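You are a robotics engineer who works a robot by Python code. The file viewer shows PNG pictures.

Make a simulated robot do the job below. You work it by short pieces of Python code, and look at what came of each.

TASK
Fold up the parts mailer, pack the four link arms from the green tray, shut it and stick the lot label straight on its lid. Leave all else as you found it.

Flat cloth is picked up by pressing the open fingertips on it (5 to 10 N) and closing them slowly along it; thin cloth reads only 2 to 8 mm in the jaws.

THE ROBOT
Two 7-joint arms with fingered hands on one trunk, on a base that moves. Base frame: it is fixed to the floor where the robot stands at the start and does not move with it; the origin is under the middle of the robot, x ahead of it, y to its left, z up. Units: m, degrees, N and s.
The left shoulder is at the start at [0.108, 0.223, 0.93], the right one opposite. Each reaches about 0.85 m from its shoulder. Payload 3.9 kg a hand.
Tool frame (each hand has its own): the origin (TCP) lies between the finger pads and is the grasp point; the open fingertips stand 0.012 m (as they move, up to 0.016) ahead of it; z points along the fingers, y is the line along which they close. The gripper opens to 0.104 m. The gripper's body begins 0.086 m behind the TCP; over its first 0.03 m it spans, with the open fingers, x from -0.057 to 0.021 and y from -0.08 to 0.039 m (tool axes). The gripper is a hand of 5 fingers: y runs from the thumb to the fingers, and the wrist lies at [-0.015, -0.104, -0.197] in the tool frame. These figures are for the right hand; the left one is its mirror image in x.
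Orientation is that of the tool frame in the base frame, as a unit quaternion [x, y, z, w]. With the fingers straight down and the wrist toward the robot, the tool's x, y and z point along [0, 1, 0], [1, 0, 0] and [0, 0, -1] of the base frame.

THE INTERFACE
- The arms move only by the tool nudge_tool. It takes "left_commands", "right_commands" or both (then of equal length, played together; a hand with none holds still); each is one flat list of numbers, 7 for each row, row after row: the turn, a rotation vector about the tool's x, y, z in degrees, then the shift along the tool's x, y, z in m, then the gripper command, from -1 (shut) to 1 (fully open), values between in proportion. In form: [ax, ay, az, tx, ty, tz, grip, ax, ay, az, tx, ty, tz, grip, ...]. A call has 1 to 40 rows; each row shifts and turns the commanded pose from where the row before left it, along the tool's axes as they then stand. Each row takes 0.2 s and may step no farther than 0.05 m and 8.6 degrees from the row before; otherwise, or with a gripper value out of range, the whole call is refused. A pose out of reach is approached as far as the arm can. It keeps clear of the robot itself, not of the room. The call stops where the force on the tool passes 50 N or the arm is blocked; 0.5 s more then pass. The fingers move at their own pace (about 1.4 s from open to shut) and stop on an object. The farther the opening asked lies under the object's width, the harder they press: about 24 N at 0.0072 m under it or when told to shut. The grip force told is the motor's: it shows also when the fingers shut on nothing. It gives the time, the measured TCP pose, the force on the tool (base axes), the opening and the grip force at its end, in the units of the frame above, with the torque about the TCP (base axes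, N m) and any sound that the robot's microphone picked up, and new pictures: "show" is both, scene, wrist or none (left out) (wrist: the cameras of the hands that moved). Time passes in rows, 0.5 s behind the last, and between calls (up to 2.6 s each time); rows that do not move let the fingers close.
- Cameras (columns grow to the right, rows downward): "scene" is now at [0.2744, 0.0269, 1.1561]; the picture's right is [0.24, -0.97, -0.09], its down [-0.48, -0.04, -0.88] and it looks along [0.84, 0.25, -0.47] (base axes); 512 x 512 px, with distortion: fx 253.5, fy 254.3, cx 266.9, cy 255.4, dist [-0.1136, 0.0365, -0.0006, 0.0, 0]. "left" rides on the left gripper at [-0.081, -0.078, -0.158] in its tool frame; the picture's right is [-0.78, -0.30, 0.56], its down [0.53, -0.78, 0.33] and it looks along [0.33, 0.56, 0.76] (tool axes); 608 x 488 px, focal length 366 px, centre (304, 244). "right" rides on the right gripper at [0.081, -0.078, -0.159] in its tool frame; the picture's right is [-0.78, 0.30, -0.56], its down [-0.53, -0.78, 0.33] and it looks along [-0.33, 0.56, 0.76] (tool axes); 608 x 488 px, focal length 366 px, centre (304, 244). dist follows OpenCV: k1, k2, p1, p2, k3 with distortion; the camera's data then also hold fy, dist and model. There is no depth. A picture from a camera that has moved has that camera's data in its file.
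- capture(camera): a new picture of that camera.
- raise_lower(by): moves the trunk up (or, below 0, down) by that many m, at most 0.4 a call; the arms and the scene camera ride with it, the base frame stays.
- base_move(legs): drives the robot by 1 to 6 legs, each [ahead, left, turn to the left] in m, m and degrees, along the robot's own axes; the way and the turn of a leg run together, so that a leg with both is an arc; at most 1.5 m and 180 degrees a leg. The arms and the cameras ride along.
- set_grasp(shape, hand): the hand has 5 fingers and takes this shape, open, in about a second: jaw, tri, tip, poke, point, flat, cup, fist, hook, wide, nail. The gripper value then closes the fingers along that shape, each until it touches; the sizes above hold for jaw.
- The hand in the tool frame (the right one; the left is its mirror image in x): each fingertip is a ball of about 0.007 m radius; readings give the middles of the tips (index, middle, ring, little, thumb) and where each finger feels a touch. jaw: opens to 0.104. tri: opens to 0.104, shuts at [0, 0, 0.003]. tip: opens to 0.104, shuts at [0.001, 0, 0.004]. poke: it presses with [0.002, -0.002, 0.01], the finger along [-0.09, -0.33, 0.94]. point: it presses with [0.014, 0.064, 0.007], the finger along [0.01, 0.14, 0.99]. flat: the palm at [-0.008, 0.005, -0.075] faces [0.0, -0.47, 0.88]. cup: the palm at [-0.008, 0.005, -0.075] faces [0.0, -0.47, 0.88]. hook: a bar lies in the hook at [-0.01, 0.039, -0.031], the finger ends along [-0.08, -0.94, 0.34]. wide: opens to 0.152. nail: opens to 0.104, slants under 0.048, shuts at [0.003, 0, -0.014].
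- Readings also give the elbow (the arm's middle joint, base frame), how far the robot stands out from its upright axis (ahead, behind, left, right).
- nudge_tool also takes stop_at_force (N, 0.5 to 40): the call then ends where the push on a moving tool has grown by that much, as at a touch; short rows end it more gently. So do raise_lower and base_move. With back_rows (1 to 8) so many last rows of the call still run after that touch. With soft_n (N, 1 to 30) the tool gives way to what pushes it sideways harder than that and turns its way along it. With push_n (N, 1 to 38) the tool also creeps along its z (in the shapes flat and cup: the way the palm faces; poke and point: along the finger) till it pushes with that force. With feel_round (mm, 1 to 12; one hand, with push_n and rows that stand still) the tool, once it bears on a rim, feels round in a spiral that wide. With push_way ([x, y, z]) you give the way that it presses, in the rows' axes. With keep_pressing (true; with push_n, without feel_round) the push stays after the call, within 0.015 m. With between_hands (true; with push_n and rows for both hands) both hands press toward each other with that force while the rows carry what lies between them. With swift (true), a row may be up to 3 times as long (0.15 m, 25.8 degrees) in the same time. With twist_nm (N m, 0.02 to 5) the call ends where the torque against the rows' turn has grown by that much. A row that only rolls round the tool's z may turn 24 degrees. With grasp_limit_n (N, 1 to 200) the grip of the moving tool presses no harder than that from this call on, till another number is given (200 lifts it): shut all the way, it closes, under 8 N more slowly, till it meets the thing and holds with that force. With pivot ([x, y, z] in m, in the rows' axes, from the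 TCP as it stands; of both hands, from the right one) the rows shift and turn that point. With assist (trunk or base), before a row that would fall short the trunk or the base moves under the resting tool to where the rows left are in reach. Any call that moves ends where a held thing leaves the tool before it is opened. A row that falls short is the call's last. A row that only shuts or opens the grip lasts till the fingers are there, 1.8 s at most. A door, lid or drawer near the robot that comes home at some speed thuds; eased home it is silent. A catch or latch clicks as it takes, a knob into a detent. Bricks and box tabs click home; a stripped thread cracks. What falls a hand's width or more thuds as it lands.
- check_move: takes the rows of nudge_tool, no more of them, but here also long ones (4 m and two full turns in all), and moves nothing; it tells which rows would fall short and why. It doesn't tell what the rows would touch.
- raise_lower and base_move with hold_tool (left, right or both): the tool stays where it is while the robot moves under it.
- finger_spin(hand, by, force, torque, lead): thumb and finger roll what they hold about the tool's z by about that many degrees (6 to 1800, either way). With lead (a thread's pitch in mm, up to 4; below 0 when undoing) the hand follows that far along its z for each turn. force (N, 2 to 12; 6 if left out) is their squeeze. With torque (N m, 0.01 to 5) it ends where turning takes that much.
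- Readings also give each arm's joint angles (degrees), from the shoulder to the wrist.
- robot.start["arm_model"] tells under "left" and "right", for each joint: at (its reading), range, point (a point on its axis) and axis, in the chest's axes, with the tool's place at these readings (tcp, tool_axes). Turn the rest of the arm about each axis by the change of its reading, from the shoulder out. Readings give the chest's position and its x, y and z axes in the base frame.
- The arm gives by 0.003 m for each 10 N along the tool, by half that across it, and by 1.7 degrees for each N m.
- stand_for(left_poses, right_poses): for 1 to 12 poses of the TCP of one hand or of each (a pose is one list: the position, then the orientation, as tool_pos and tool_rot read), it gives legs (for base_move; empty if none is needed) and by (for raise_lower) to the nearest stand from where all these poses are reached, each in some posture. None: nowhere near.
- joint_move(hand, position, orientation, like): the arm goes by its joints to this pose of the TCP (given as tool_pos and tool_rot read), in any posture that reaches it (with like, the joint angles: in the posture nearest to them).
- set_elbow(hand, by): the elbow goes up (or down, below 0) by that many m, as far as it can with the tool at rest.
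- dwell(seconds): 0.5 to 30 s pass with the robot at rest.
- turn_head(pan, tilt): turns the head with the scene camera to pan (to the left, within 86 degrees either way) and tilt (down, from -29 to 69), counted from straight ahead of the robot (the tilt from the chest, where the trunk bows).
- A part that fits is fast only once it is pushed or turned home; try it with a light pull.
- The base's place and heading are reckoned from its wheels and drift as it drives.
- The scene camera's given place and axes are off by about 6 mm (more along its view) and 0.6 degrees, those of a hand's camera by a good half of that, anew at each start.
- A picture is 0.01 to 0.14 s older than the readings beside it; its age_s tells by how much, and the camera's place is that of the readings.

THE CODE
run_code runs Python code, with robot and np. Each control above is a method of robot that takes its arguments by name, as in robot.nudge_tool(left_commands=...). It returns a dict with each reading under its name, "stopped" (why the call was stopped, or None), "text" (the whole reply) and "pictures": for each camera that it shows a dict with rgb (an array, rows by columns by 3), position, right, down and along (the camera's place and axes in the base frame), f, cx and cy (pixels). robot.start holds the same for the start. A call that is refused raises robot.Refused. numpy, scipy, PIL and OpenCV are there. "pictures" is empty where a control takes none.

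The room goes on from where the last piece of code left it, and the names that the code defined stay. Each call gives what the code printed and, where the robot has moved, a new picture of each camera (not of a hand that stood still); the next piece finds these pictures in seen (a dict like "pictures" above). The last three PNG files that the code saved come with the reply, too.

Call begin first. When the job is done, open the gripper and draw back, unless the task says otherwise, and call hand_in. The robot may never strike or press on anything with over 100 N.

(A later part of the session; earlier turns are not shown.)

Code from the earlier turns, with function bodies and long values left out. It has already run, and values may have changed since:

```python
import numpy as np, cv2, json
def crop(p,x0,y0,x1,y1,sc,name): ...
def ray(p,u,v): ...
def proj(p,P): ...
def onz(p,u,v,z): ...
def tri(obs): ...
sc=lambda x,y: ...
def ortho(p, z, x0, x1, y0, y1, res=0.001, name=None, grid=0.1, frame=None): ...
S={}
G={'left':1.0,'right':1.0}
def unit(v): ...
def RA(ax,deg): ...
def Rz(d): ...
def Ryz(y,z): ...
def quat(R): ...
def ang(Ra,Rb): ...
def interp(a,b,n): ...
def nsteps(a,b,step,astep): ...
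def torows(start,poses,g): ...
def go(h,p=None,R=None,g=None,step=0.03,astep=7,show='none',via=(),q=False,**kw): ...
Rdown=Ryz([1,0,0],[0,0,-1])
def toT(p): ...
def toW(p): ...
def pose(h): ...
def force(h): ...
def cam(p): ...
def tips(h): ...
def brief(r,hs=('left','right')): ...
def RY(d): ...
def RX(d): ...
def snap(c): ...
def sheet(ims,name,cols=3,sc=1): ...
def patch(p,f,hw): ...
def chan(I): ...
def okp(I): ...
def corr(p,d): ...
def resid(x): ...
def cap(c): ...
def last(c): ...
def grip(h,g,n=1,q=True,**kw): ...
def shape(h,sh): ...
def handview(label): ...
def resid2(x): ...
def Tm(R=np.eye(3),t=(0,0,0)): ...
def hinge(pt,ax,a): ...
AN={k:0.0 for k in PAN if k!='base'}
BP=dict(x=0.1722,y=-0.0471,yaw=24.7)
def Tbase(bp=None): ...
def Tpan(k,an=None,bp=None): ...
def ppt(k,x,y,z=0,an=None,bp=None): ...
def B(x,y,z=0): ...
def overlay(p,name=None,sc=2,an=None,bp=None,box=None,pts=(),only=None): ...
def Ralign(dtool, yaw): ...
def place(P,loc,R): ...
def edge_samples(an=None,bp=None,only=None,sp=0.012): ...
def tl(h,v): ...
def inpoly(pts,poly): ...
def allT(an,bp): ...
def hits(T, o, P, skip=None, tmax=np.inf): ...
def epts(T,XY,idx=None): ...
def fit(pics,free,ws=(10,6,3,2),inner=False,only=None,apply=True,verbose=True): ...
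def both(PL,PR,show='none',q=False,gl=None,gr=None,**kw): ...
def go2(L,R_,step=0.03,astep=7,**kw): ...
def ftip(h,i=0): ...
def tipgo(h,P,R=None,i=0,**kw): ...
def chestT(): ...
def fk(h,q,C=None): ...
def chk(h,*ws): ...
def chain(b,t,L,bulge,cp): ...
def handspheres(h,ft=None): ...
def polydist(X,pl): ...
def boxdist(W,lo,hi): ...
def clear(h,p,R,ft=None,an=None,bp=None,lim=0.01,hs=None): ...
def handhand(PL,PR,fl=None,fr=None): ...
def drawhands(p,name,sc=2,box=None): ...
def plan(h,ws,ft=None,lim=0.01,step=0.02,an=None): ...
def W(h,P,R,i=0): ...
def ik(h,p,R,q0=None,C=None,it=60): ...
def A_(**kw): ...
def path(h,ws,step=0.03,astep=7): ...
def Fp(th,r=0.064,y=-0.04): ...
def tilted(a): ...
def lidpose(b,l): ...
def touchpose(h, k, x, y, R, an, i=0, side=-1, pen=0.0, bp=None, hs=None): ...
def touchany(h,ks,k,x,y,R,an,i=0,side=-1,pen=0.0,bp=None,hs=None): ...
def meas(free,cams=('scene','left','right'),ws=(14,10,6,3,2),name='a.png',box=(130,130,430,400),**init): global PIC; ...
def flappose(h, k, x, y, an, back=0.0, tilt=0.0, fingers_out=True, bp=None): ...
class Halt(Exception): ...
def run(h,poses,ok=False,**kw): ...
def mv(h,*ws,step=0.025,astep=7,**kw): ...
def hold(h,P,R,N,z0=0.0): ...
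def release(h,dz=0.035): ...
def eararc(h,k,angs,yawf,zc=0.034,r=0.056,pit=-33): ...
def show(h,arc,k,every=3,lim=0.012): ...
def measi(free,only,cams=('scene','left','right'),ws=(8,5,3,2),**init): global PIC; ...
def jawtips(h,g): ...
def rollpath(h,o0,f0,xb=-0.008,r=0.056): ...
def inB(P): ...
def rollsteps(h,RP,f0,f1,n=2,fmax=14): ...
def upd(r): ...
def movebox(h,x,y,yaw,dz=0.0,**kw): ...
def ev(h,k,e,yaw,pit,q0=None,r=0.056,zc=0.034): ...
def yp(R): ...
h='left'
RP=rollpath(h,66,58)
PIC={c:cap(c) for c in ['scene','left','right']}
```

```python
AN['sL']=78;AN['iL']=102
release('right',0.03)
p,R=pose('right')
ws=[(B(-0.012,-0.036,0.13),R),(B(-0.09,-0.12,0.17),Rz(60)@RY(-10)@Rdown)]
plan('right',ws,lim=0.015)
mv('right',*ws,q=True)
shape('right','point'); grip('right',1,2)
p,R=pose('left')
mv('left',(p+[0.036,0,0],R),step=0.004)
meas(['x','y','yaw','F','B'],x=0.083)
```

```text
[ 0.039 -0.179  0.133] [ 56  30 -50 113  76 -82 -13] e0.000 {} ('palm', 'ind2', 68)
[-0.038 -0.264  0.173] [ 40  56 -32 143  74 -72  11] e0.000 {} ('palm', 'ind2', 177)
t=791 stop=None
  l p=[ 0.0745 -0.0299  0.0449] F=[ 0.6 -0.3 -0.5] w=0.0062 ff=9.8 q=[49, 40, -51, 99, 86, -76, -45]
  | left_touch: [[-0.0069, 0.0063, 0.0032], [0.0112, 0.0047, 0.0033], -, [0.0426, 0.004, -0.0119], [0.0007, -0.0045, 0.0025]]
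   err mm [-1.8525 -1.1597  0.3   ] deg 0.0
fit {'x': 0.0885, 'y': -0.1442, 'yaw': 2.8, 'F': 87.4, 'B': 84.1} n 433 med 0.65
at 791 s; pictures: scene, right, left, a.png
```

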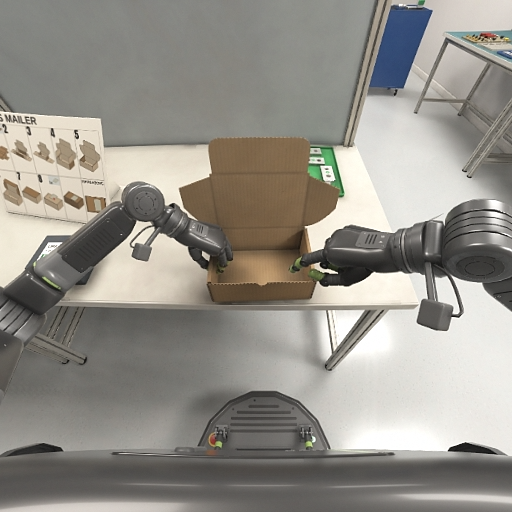

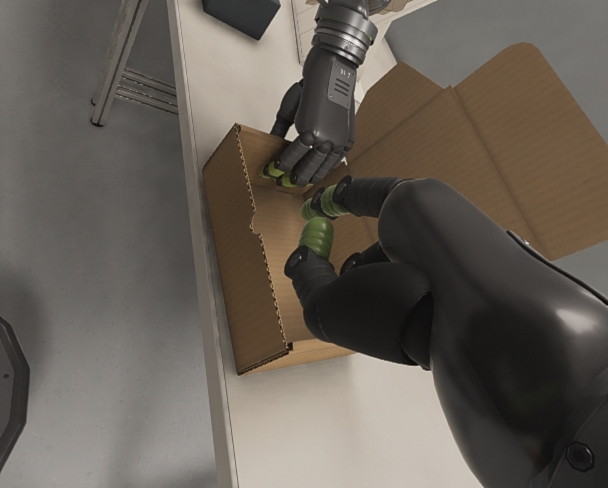

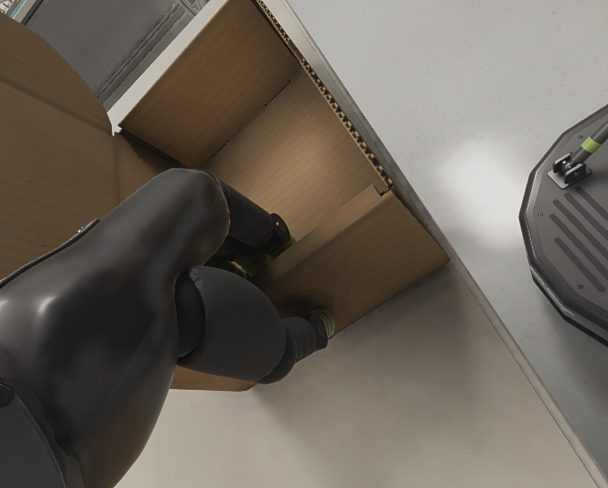

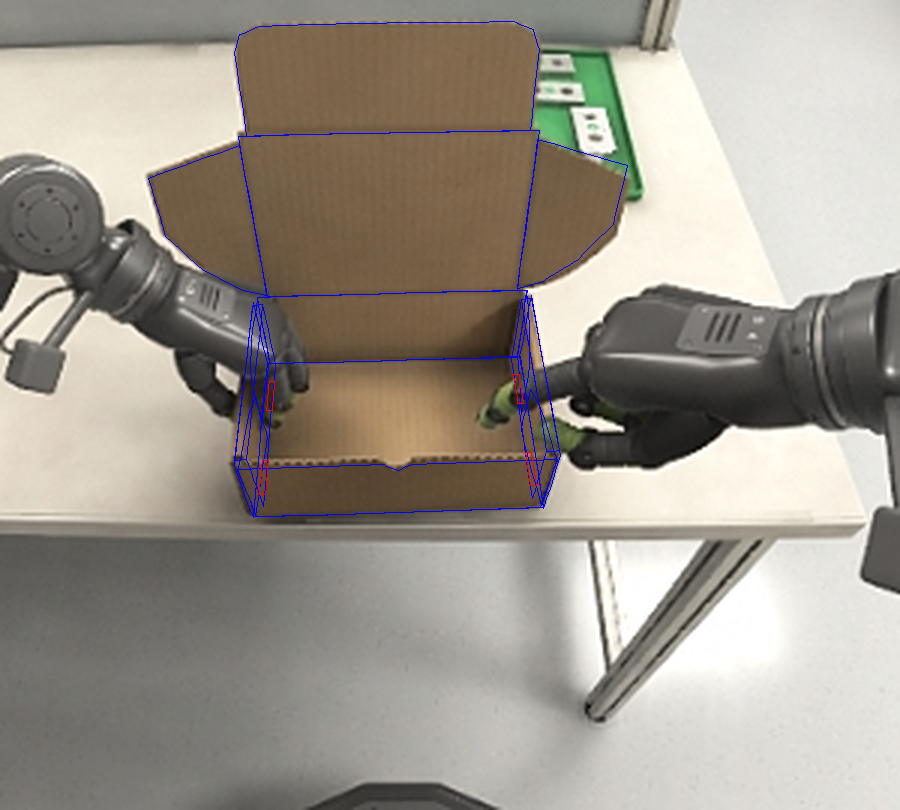

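```python
meas(['x','y','yaw','dR','dL','F','B'],name=None,dR=8)
RR_=Rz(52)@RY(-8)@Rdown
ws=[W('right',B(-0.06,0.04,0.15),RR_),W('right',B(-0.053,0.110,0.108),RR_)]
plan('right',ws,lim=0.015)
chk('right',*ws)
mv('right',*ws,q=True)
print(inB(tips('right'))[0].round(4))
p=cap('left'); overlay(p,'a.png',3,box=(180,60,510,360),only=['oL','sL','F'],pts=[tips('right')[0],B(-0.053,0.110,0.084)])
```

```text
fit {'x': 0.0886, 'y': -0.1441, 'yaw': 2.9, 'dR': 13.2, 'dL': -1.1, 'F': 87.3, 'B': 83.9} n 454 med 0.53
[-0.001 -0.165  0.145] [ 48  31 -50 134  48 -84  27] e0.000 {} ('palm', 'ind3', 53)
[ 0.002 -0.094  0.103] [ 46  20 -59 126  36 -82  29] e0.000 {} ('palm', 'ind2', 16)
every row is in reach
[-0.0495  0.1093  0.1078]
at 793 s; pictures: scene, right, a.png
```

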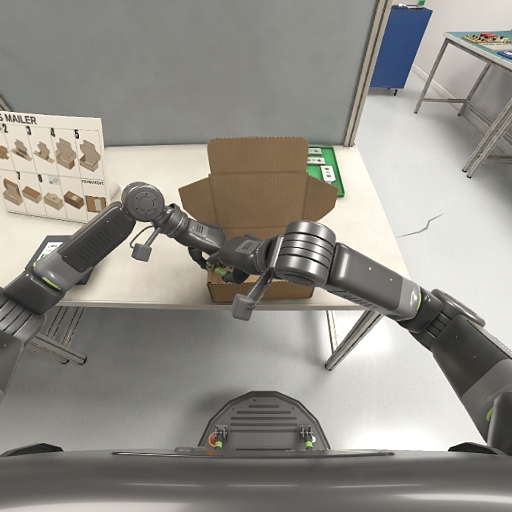

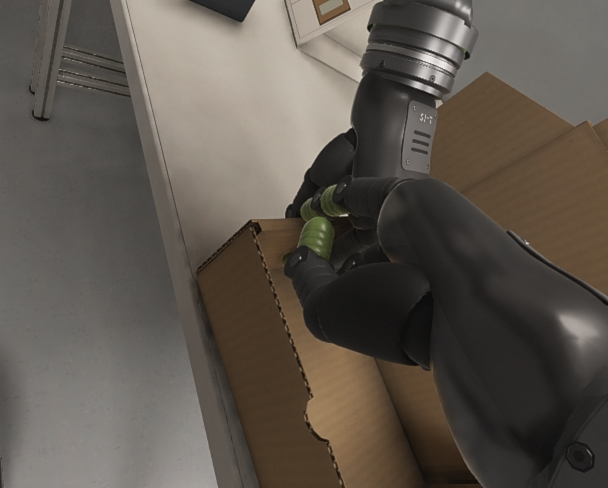

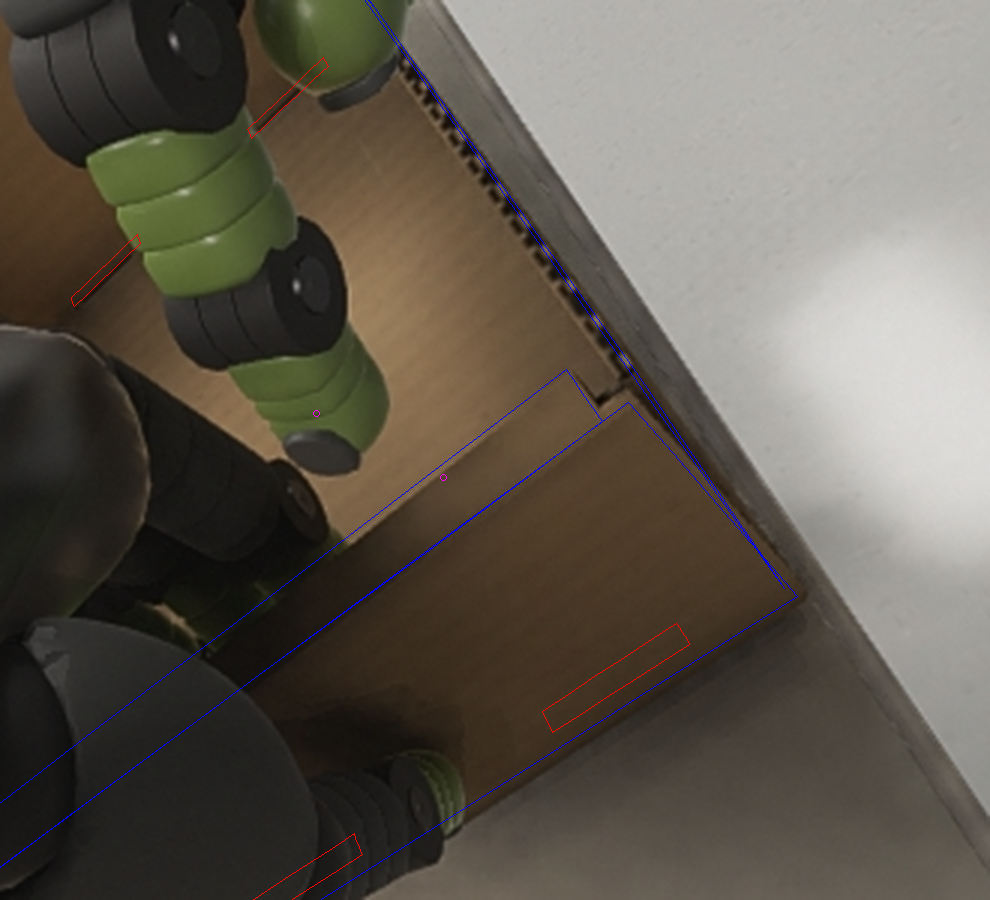

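```python
p,R=pose('right')
r=go('right',p+[-0.002,0.0015,-0.028],R,step=0.002,stop_at_force=3,q=True)
print(inB(tips('right'))[0].round(4))
p,R=pose('right')
r=go('right',p+[0,-0.001,-0.011],R,step=0.001,stop_at_force=12)
print(inB(tips('right'))[0].round(4), force('left'))
if 'heard' not in r:
    r=grip('left',-0.84,4,q=False)
p=cap('left'); overlay(p,'a.png',3,box=(180,60,510,360),only=['oL','sL','F'])
```

```text
>> heard click, click
  >> stopped in row 14 (right hand) the force on the tool changed by as much as was asked; the commanded pose now lies on the row's line, as far along as the tool got
[-0.051   0.1124  0.0878]
t=800 stop=None
  r p=[ 0.0039 -0.0917  0.0766] F=[-0.2 -1.9 12.5] w=0.0002 ff=0.1 q=[42, 22, -61, 125, 31, -77, 28]
  | left_touch: [[-0.0062, 0.0057, 0.0051], [0.011, 0.0058, 0.0027], [0.0268, 0.0042, 0.0003], -, [0.0001, -0.0042, 0.0035]]
  | right_touch: [[0.0124, 0.0641, 0.0019], -, -, -, -]
   err mm [-0.3692  1.1836  5.9   ] deg 0.9
[-0.0492  0.1126  0.0866] [ 1.5412 -0.4412 -0.5   ]
t=801 stop=None
  l p=[ 0.0737 -0.0285  0.0431] F=[ 0.  -0.7 -0.1] w=0.0070 ff=0.0 q=[49, 40, -51, 99, 86, -76, -45]
  | left_mean force: [0.77, 0.05, -1.6]
  | right_mean force: [0.67, 0.53, 11.58]
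  | right_touch: [[0.0131, 0.0632, 0.0033], -, -, -, -]
at 801 s; pictures: scene, right, a.png
```

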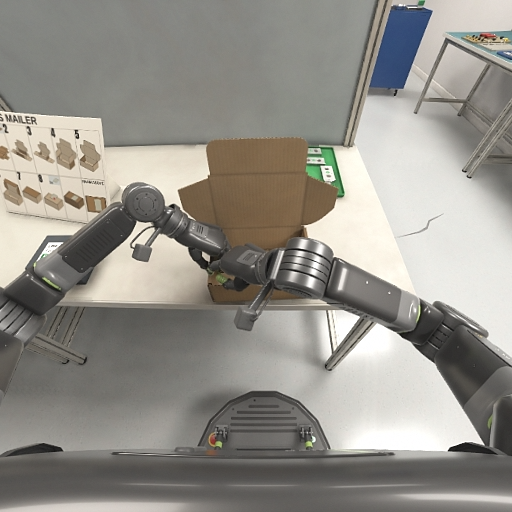

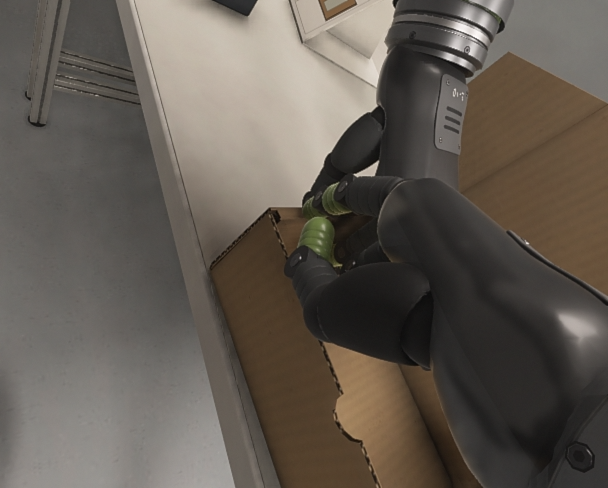

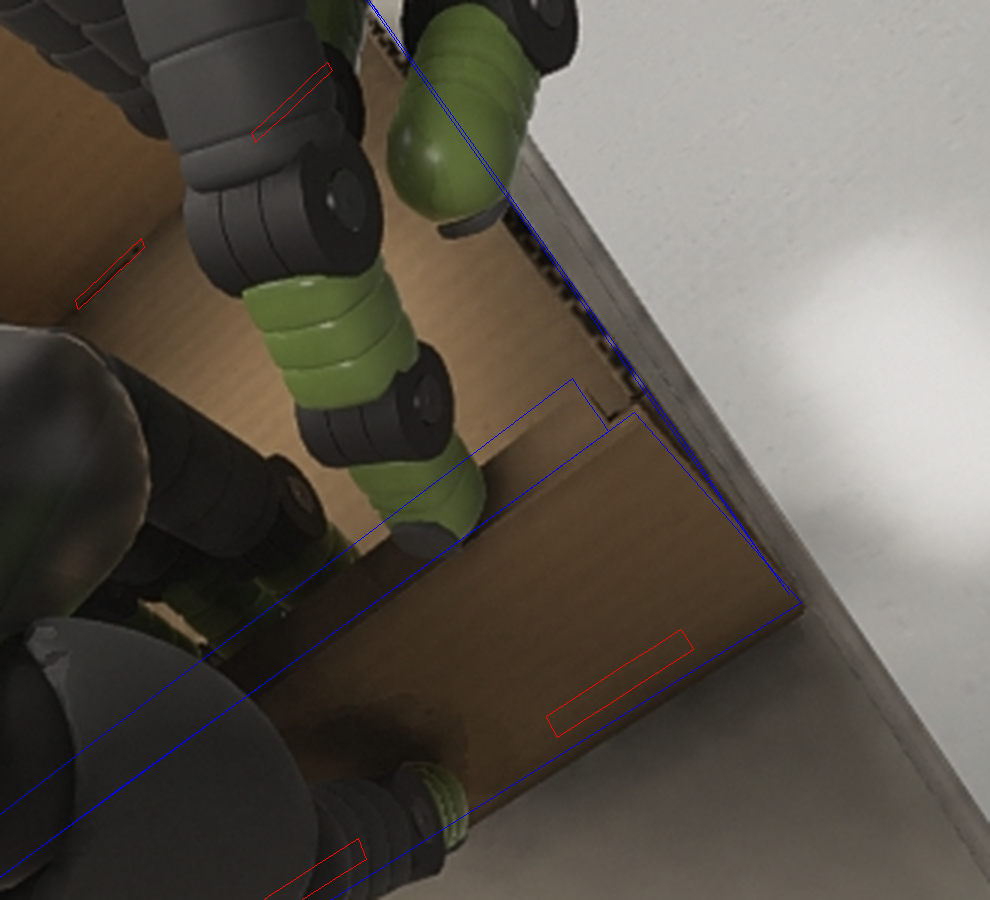

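```python
AN['sL']=90;AN['iL']=90;AN['oL']=90;AN['oR']=90;AN['eFL']=90;AN['eBL']=90;AN['eFR']=90;AN['eBR']=90
release('right',0.035)
ws=[W('right',B(-0.065,0.04,0.15),RR_),(B(-0.10,-0.12,0.17),Rz(60)@RY(-10)@Rdown)]
mv('right',*ws,q=True)
grip('left',-0.3,4)
meas(['x','y','yaw','F','B','dL','dR','lid','tuck'])
sheet([overlay(PIC['left'],None,1.4),overlay(PIC['right'],None,1.4)],'b.png',2)
```

```text
fit {'x': 0.0889, 'y': -0.1419, 'yaw': 3.7, 'F': 87.9, 'B': 84.5, 'dL': -0.5, 'dR': 13.4, 'lid': 0.5, 'tuck': 0.1} n 488 med 0.49
at 806 s; pictures: scene, right, left, a.png, b.png
```

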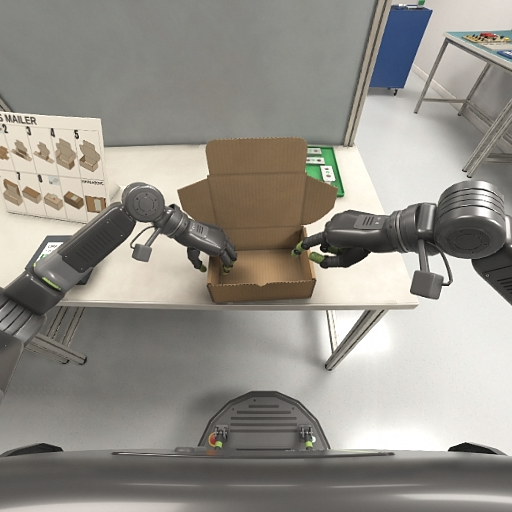

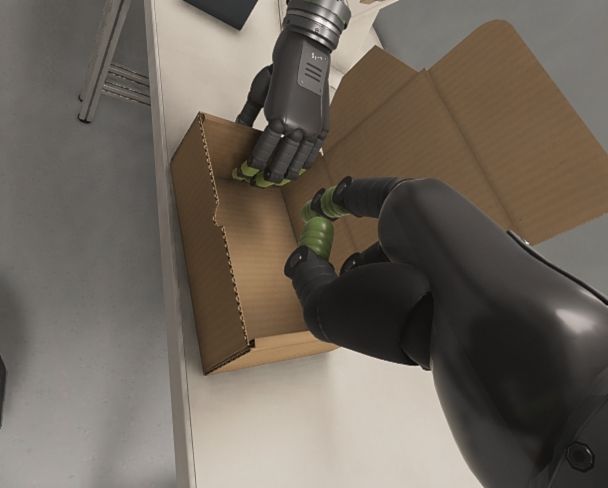

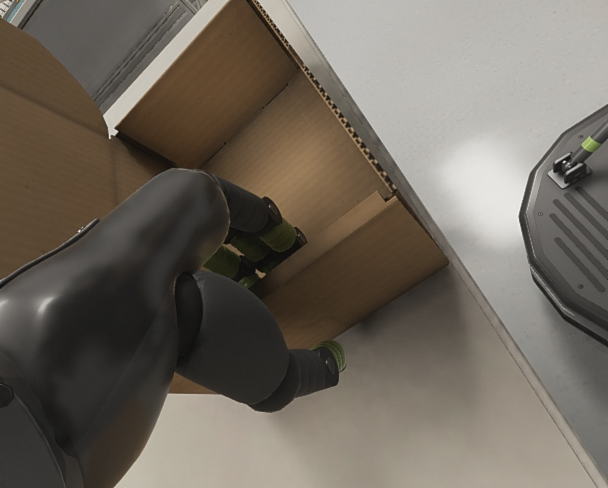

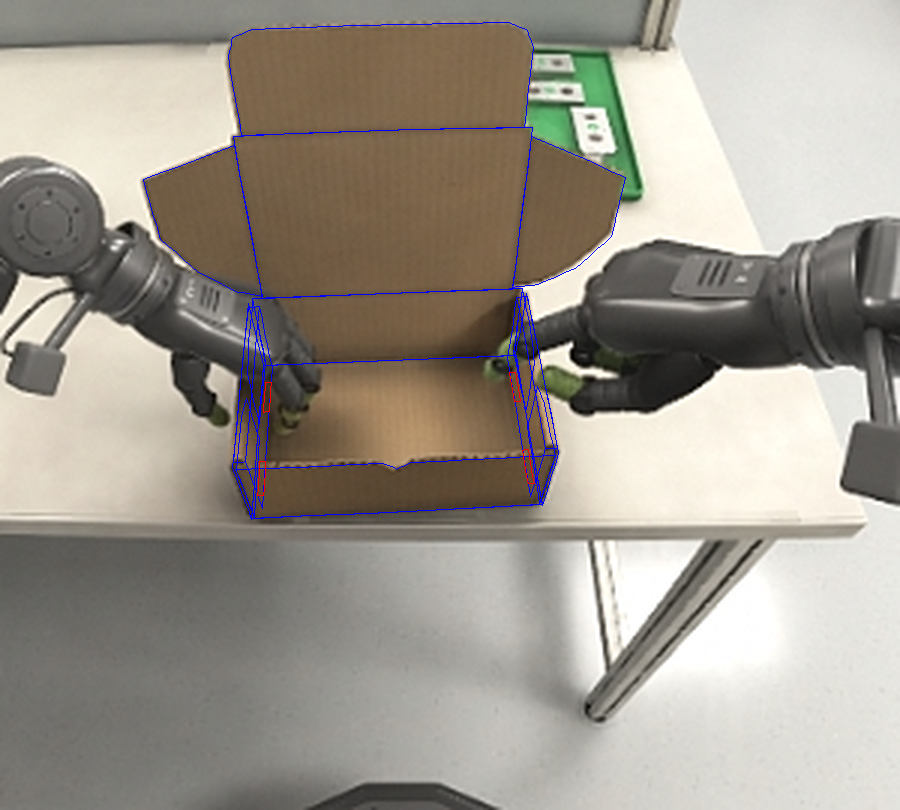

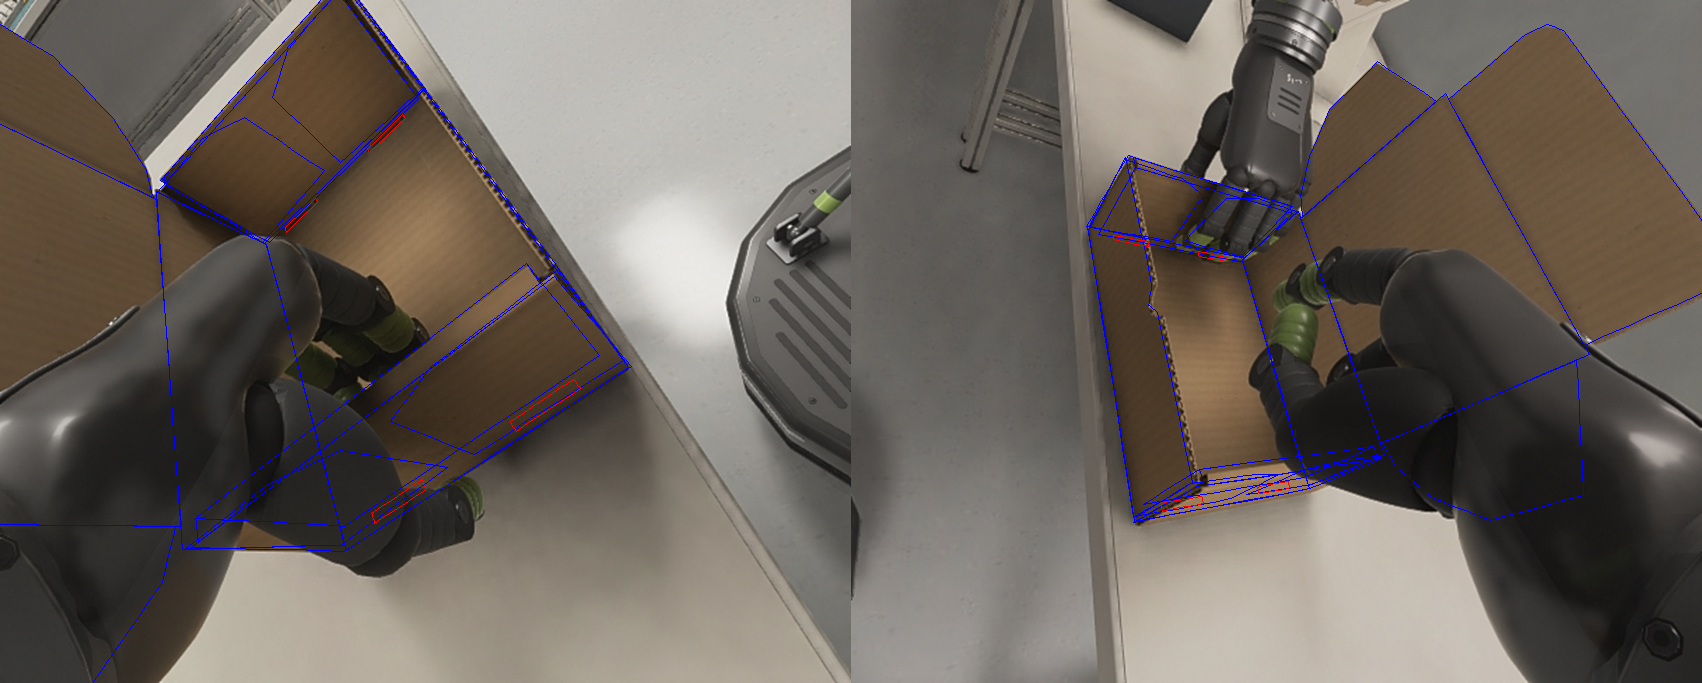

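```python
p=cap('scene')
ortho(p,-0.86,-0.6,0.9,-1.1,0.9,0.002,'a.png',grid=0.1)
ortho(p,-0.70,-0.5,0.4,-0.7,0.4,0.0012,'b.png',grid=0.1)
print(S['text'])
x,y,hd=S['robot x, y, heading']; print(toT([x,y,0]))
```

```text
clock: 806.2
left_tool_pos: [0.6603, -0.0123, 0.9039]
left_tool_rot: [0.993, 0.115, -0.001, 0.002]
left_contact_force: [0.2, 0.8, -0.3]
left_mean force: [0.18, -0.01, 0.17]
left_torque: [0.02, -0.01, 0.01]
left_gripper_width: 0.0364
left_finger_force: 0.0
left_shape: jaw
left_fingertips: [[-0.0058, 0.0246, 0.0042], [0.0112, 0.0251, 0.0042], [0.0273, 0.0254, -0.0001], [0.0422, 0.0276, -0.0118], [0.0004, -0.026, 0.003]]
left_joint angles: [49.1, 39.7, -50.9, 99.0, 86.3, -75.9, -45.2]
left_elbow: [0.3875, 0.2357, 1.0478]
right_tool_pos: [0.6344, -0.2611, 1.0335]
right_tool_rot: [0.152, 0.984, 0.087, 0.013]
right_contact_force: [-0.2, 0.0, 0.3]
right_mean force: [-0.07, 0.07, 0.02]
right_torque: [-0.03, -0.02, 0.04]
right_gripper_width: 0.096
right_finger_force: 0.1
right_shape: point
right_fingertips: [[0.0145, 0.0625, -0.0001], [-0.0096, -0.0068, -0.0578], [-0.0253, -0.0097, -0.0628], [-0.0373, -0.01, -0.0673], [0.0186, 0.0304, -0.0262]]
right_joint angles: [41.6, 53.9, -32.4, 136.3, 75.3, -71.5, 5.9]
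right_elbow: [0.534, -0.6591, 1.0687]
left joints allow a turn about the tool's z of: [150.0, -120.0]
trunk travel left (down, up): [-0.325, 0.066]
robot x, y, heading: [0.27, -0.2252, 13.1]
stands out: [0.494, 0.352, 0.5, 0.558]
chest position: [0.2483, -0.2305, 1.2111]
chest axes: [[0.9738, 0.2269, -0.0181], [-0.2269, 0.9739, 0.0003], [0.0177, 0.0039, 0.9998]]
head pan, tilt: [0.0, 52.1]
[-0.3527 -0.153  -0.86  ]
at 806 s; pictures: a.png, b.png
```

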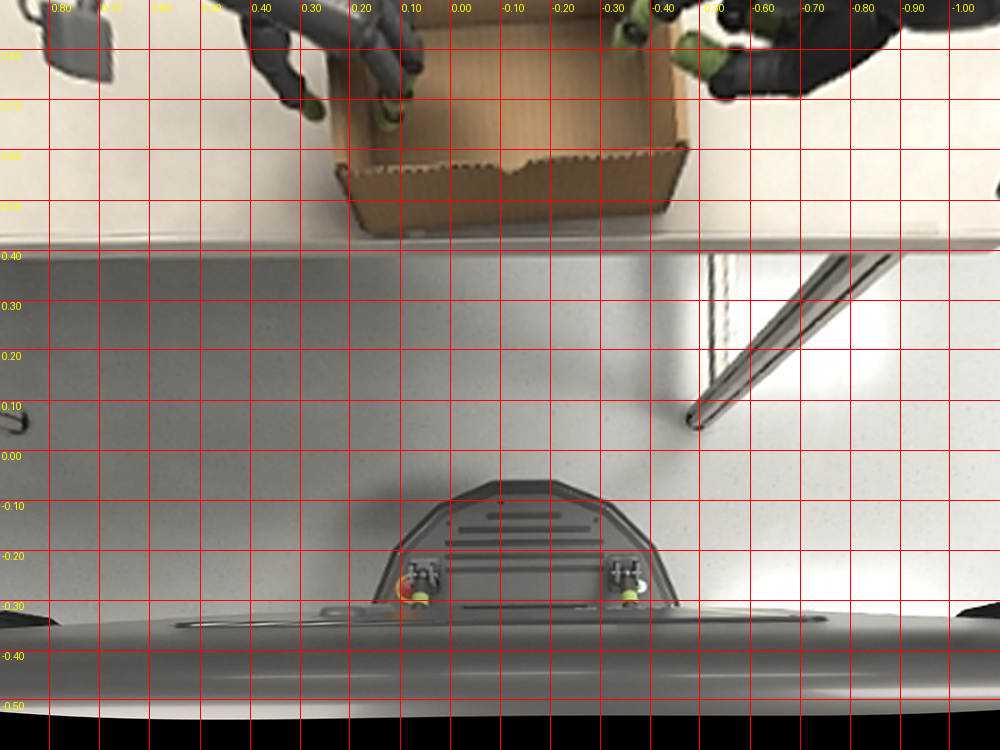

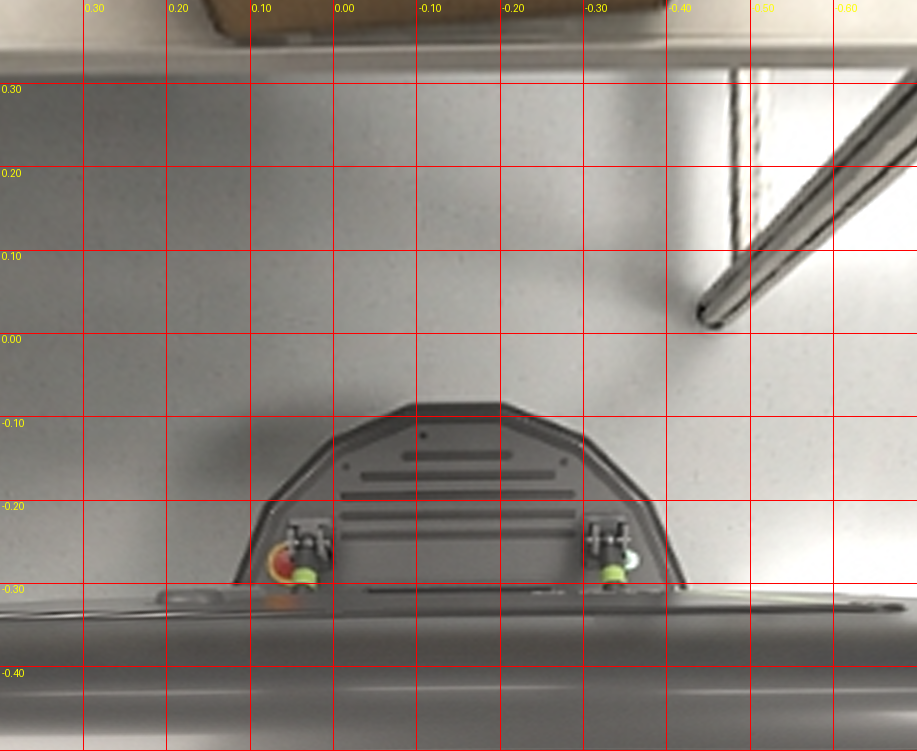

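```python
h='left'
R=Rz(BP['yaw']-90-2)@Rdown
go(h,B(-0.008,0.1125,0.036),R,step=0.004,astep=2,q=True)
grip(h,-0.75,3);grip(h,-0.9,3);grip(h,-1,3,q=False)
meas(['x','y','yaw'],name=None)
movebox(h,0.10,-0.045,0,dz=0.001)
meas(['x','y','yaw'])
print(toT(S['left_elbow']),toT(S['right_elbow']))
```

```text
t=811 stop=None
  l p=[ 0.0735 -0.0304  0.0393] F=[ 0.8 -0.5 -0.2] w=0.0063 ff=24.1 q=[48, 40, -51, 99, 86, -75, -44]
  | left_mean force: [-0.26, 0.1, 0.01]
  | left_touch: [[-0.0074, 0.0049, 0.0032], [0.0098, 0.0041, 0.0028], [0.0271, 0.0031, -0.0001], [0.0422, 0.0017, -0.0116], [0.0002, -0.0051, 0.0026]]
  | right_mean force: [-0.01, 0.23, 0.1]
fit {'x': 0.0935, 'y': -0.1415, 'yaw': 5.3} n 447 med 0.55
t=814 stop=None
  l p=[0.0919 0.0679 0.0384] F=[-0.7  0.6 -0.1] w=0.0063 ff=23.9 q=[48, 47, -46, 89, 95, -82, -64]
  | left_touch: [[-0.0018, 0.006, 0.0036], [0.0082, 0.0051, 0.003], [0.0253, 0.0016, 0.0], -, [0.0026, -0.0059, 0.0016]]
   err mm [ 1.6582  0.4606 -1.9   ] deg 0.2
fit {'x': 0.1087, 'y': -0.0443, 'yaw': 3.3} n 480 med 0.76
[-0.1605  0.3014  0.2007] [-0.188  -0.6335  0.2087]
at 814 s; pictures: scene, left, a.png
```

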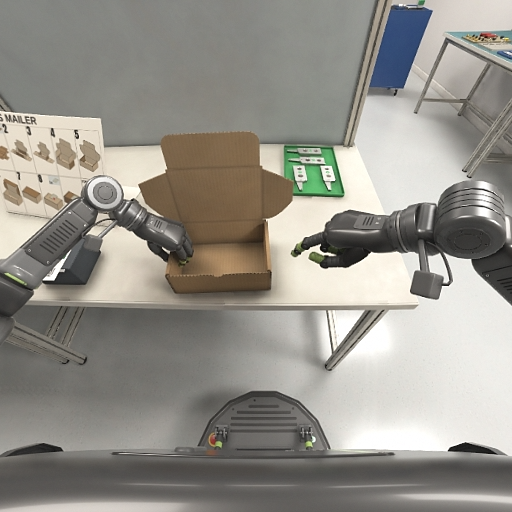

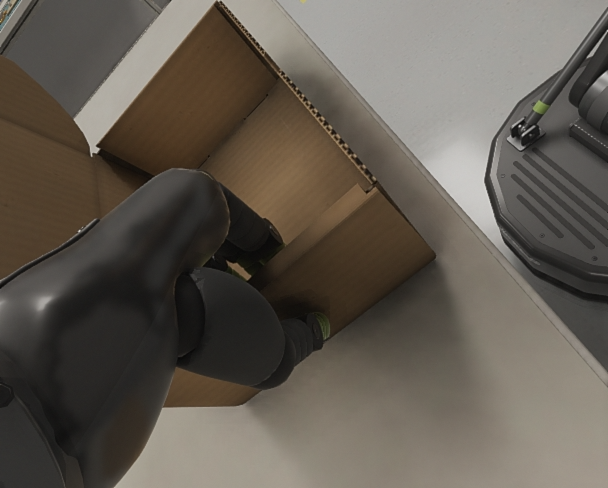

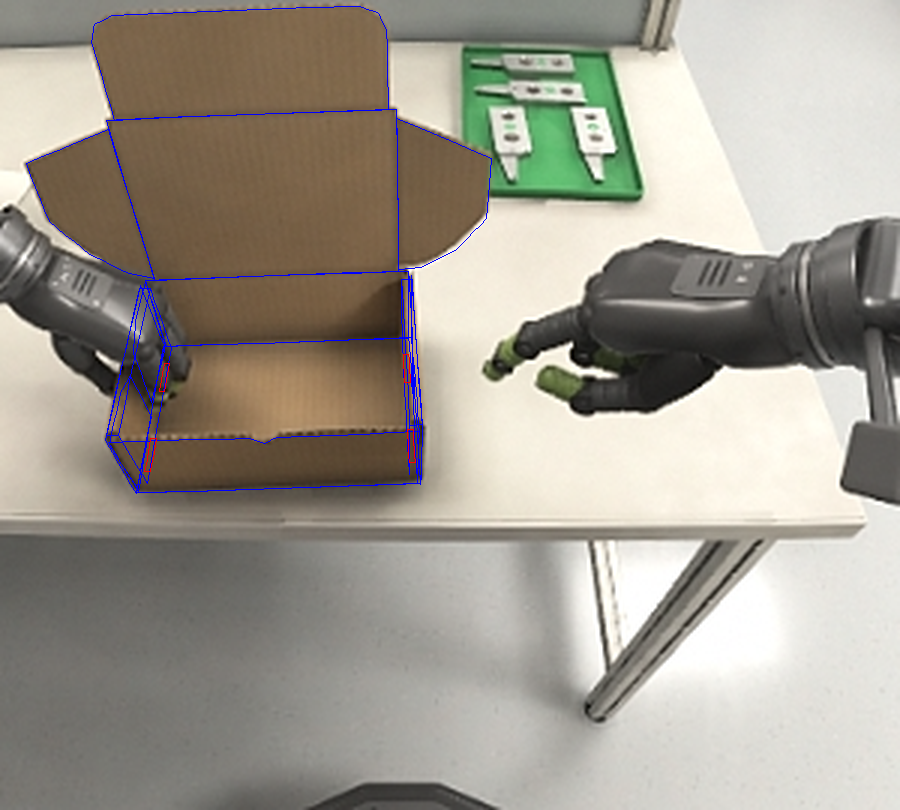

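```python
p0=pose('left')[0]
r=upd(robot.base_move(legs=[[0.13,0.012,0]])); brief(r)
d=pose('left')[0]-p0; BP['x']+=d[0];BP['y']+=d[1]
meas(['x','y','yaw'],box=(60,120,460,420))
print(toT(S['left_elbow']),toT(S['right_elbow']),chestT()[:3,3])
```

```text
t=816 stop=None
  l p=[0.2213 0.0797 0.0397] F=[ 0.2 -0.5  0. ] w=0.0054 ff=23.7 q=[48, 46, -46, 89, 95, -82, -64]
  r p=[ 0.1267 -0.2546  0.174 ] F=[0.6 0.7 0.9] w=0.0960 ff=0.0 q=[42, 54, -32, 136, 75, -72, 6]
  | left_touch: [[-0.0057, 0.006, 0.0038], [0.0097, 0.0039, 0.0041], [0.027, 0.0022, 0.0001], -, [-0.0007, -0.004, 0.0021]]
fit {'x': 0.2397, 'y': -0.0331, 'yaw': 3.9} n 476 med 0.5
[-0.0274  0.3169  0.2007] [-0.0545 -0.616   0.2086] [-0.2443 -0.1398  0.3515]
at 816 s; pictures: scene, right, left, a.png
```

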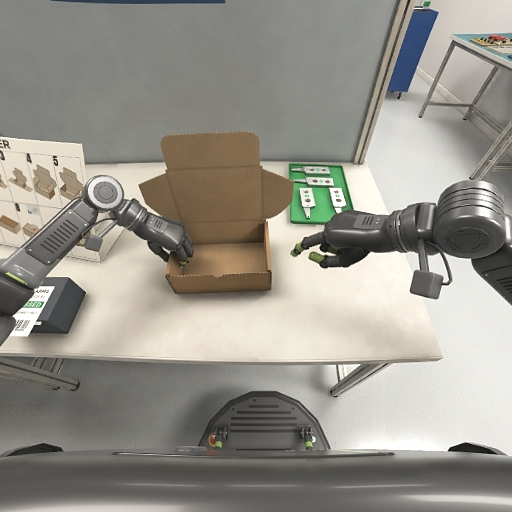

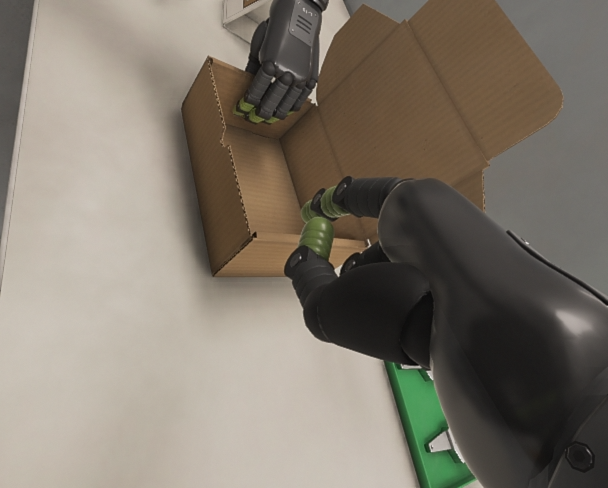

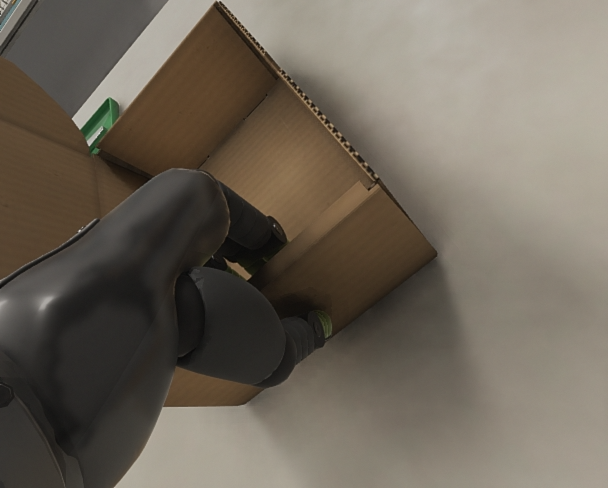

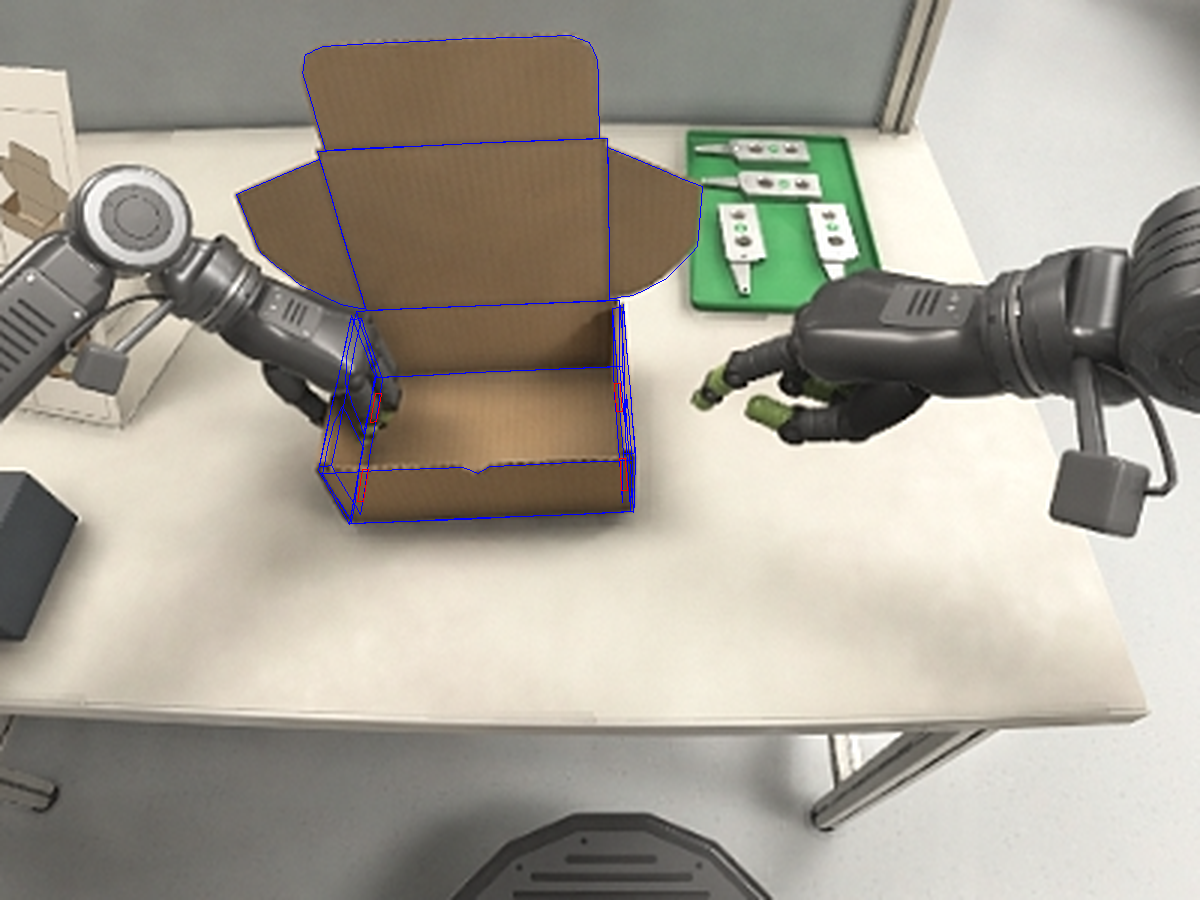

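```python
h='left'
grip(h,-0.3,4)
meas(['x','y','yaw'],name=None)
p,R=pose(h); R2=Rz(-82)@Rdown
ws=[(B(-0.012,0.1125,0.05),R2),(B(-0.014,0.1125,0.125),R2),(np.array([0.09,0.07,0.19]),Rz(-62)@RY(-10)@Rdown)]
plan(h,ws,lim=0.015)
mv(h,*ws,q=True)
h='right'
shape(h,'jaw'); grip(h,0.4,3)
ws=[(np.array([0.25,-0.36,0.17]),Rz(35)@RY(-15)@Rdown),(np.array([0.42,-0.40,0.14]),Rz(20)@RY(-20)@Rdown)]
plan(h,ws,lim=0.03); chk(h,*ws)
```

```text
fit {'x': 0.2384, 'y': -0.033, 'yaw': 3.5} n 480 med 0.49
[0.22  0.079 0.053] [ 47  50 -45  96  92 -76 -51] e0.000 {'iL': ('ind3', 9), 'oL': ('th3', 15)} ('palm', 'ind3', 241)
[0.218 0.078 0.128] [ 54  51 -43  99  96 -83 -45] e0.000 {'oL': ('th3', 15), 'sL': ('mid3', 10), 'iL': ('ring3', 9)} ('ind1', 'ind3', 223)
[0.09 0.07 0.19] [ 34  84 -28 136 104 -52 -17] e0.000 {} ('ind1', 'ind2', 216)
[ 0.25 -0.36  0.17] [ 37  59 -26 119  66 -62   9] e0.000 {} ('ind1', 'cam', 368)
[ 0.42 -0.4   0.14] [ 49  41 -32  85  52 -54   3] e0.000 {} ('ind1', 'cam', 397)
every row is in reach
at 824 s; pictures: scene, right, left
```

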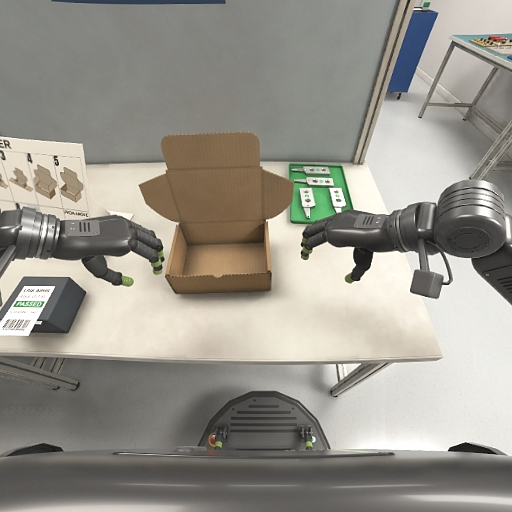

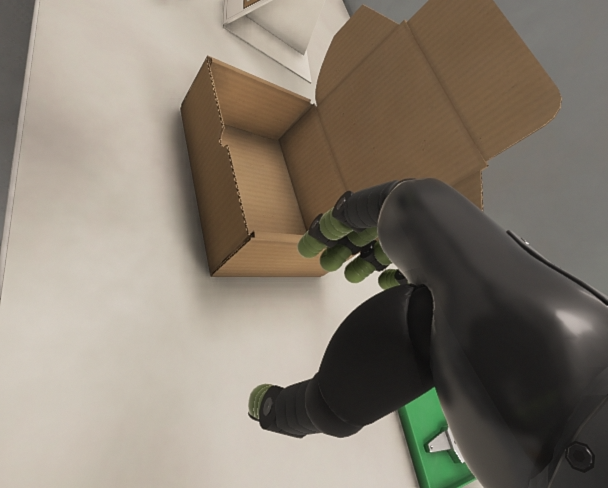

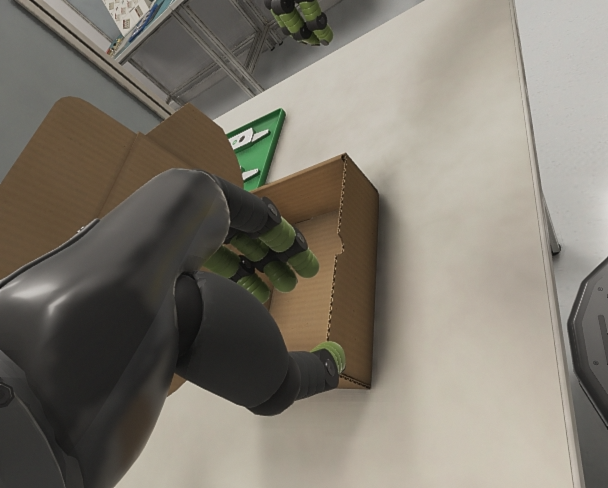

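```python
mv(h,*ws,q=True)
V1=cap('right')
mv(h,(np.array([0.49,-0.43,0.10]),Rz(5)@RY(-12)@Rdown),q=False)
V2=cap('right'); V0=cap('scene')
sheet([ortho(V1,0.02,0.38,0.74,-0.46,-0.17,0.0005,grid=0.05),ortho(V2,0.02,0.38,0.74,-0.46,-0.17,0.0005,grid=0.05),ortho(V0,0.02,0.38,0.74,-0.46,-0.17,0.0005,grid=0.05)],'a.png',3)
sheet([V1,V2],'b.png',2,1.4)
```

```text
t=830 stop=None
  r p=[ 0.4915 -0.4289  0.0996] F=[ 0.8 -1.1 -0.6] w=0.0712 ff=0.0 q=[59, 29, -36, 60, 40, -56, 9]
   err mm [ 1.4562  1.0608 -0.4   ] deg 0.4
at 829 s; pictures: scene, right, a.png, b.png
```

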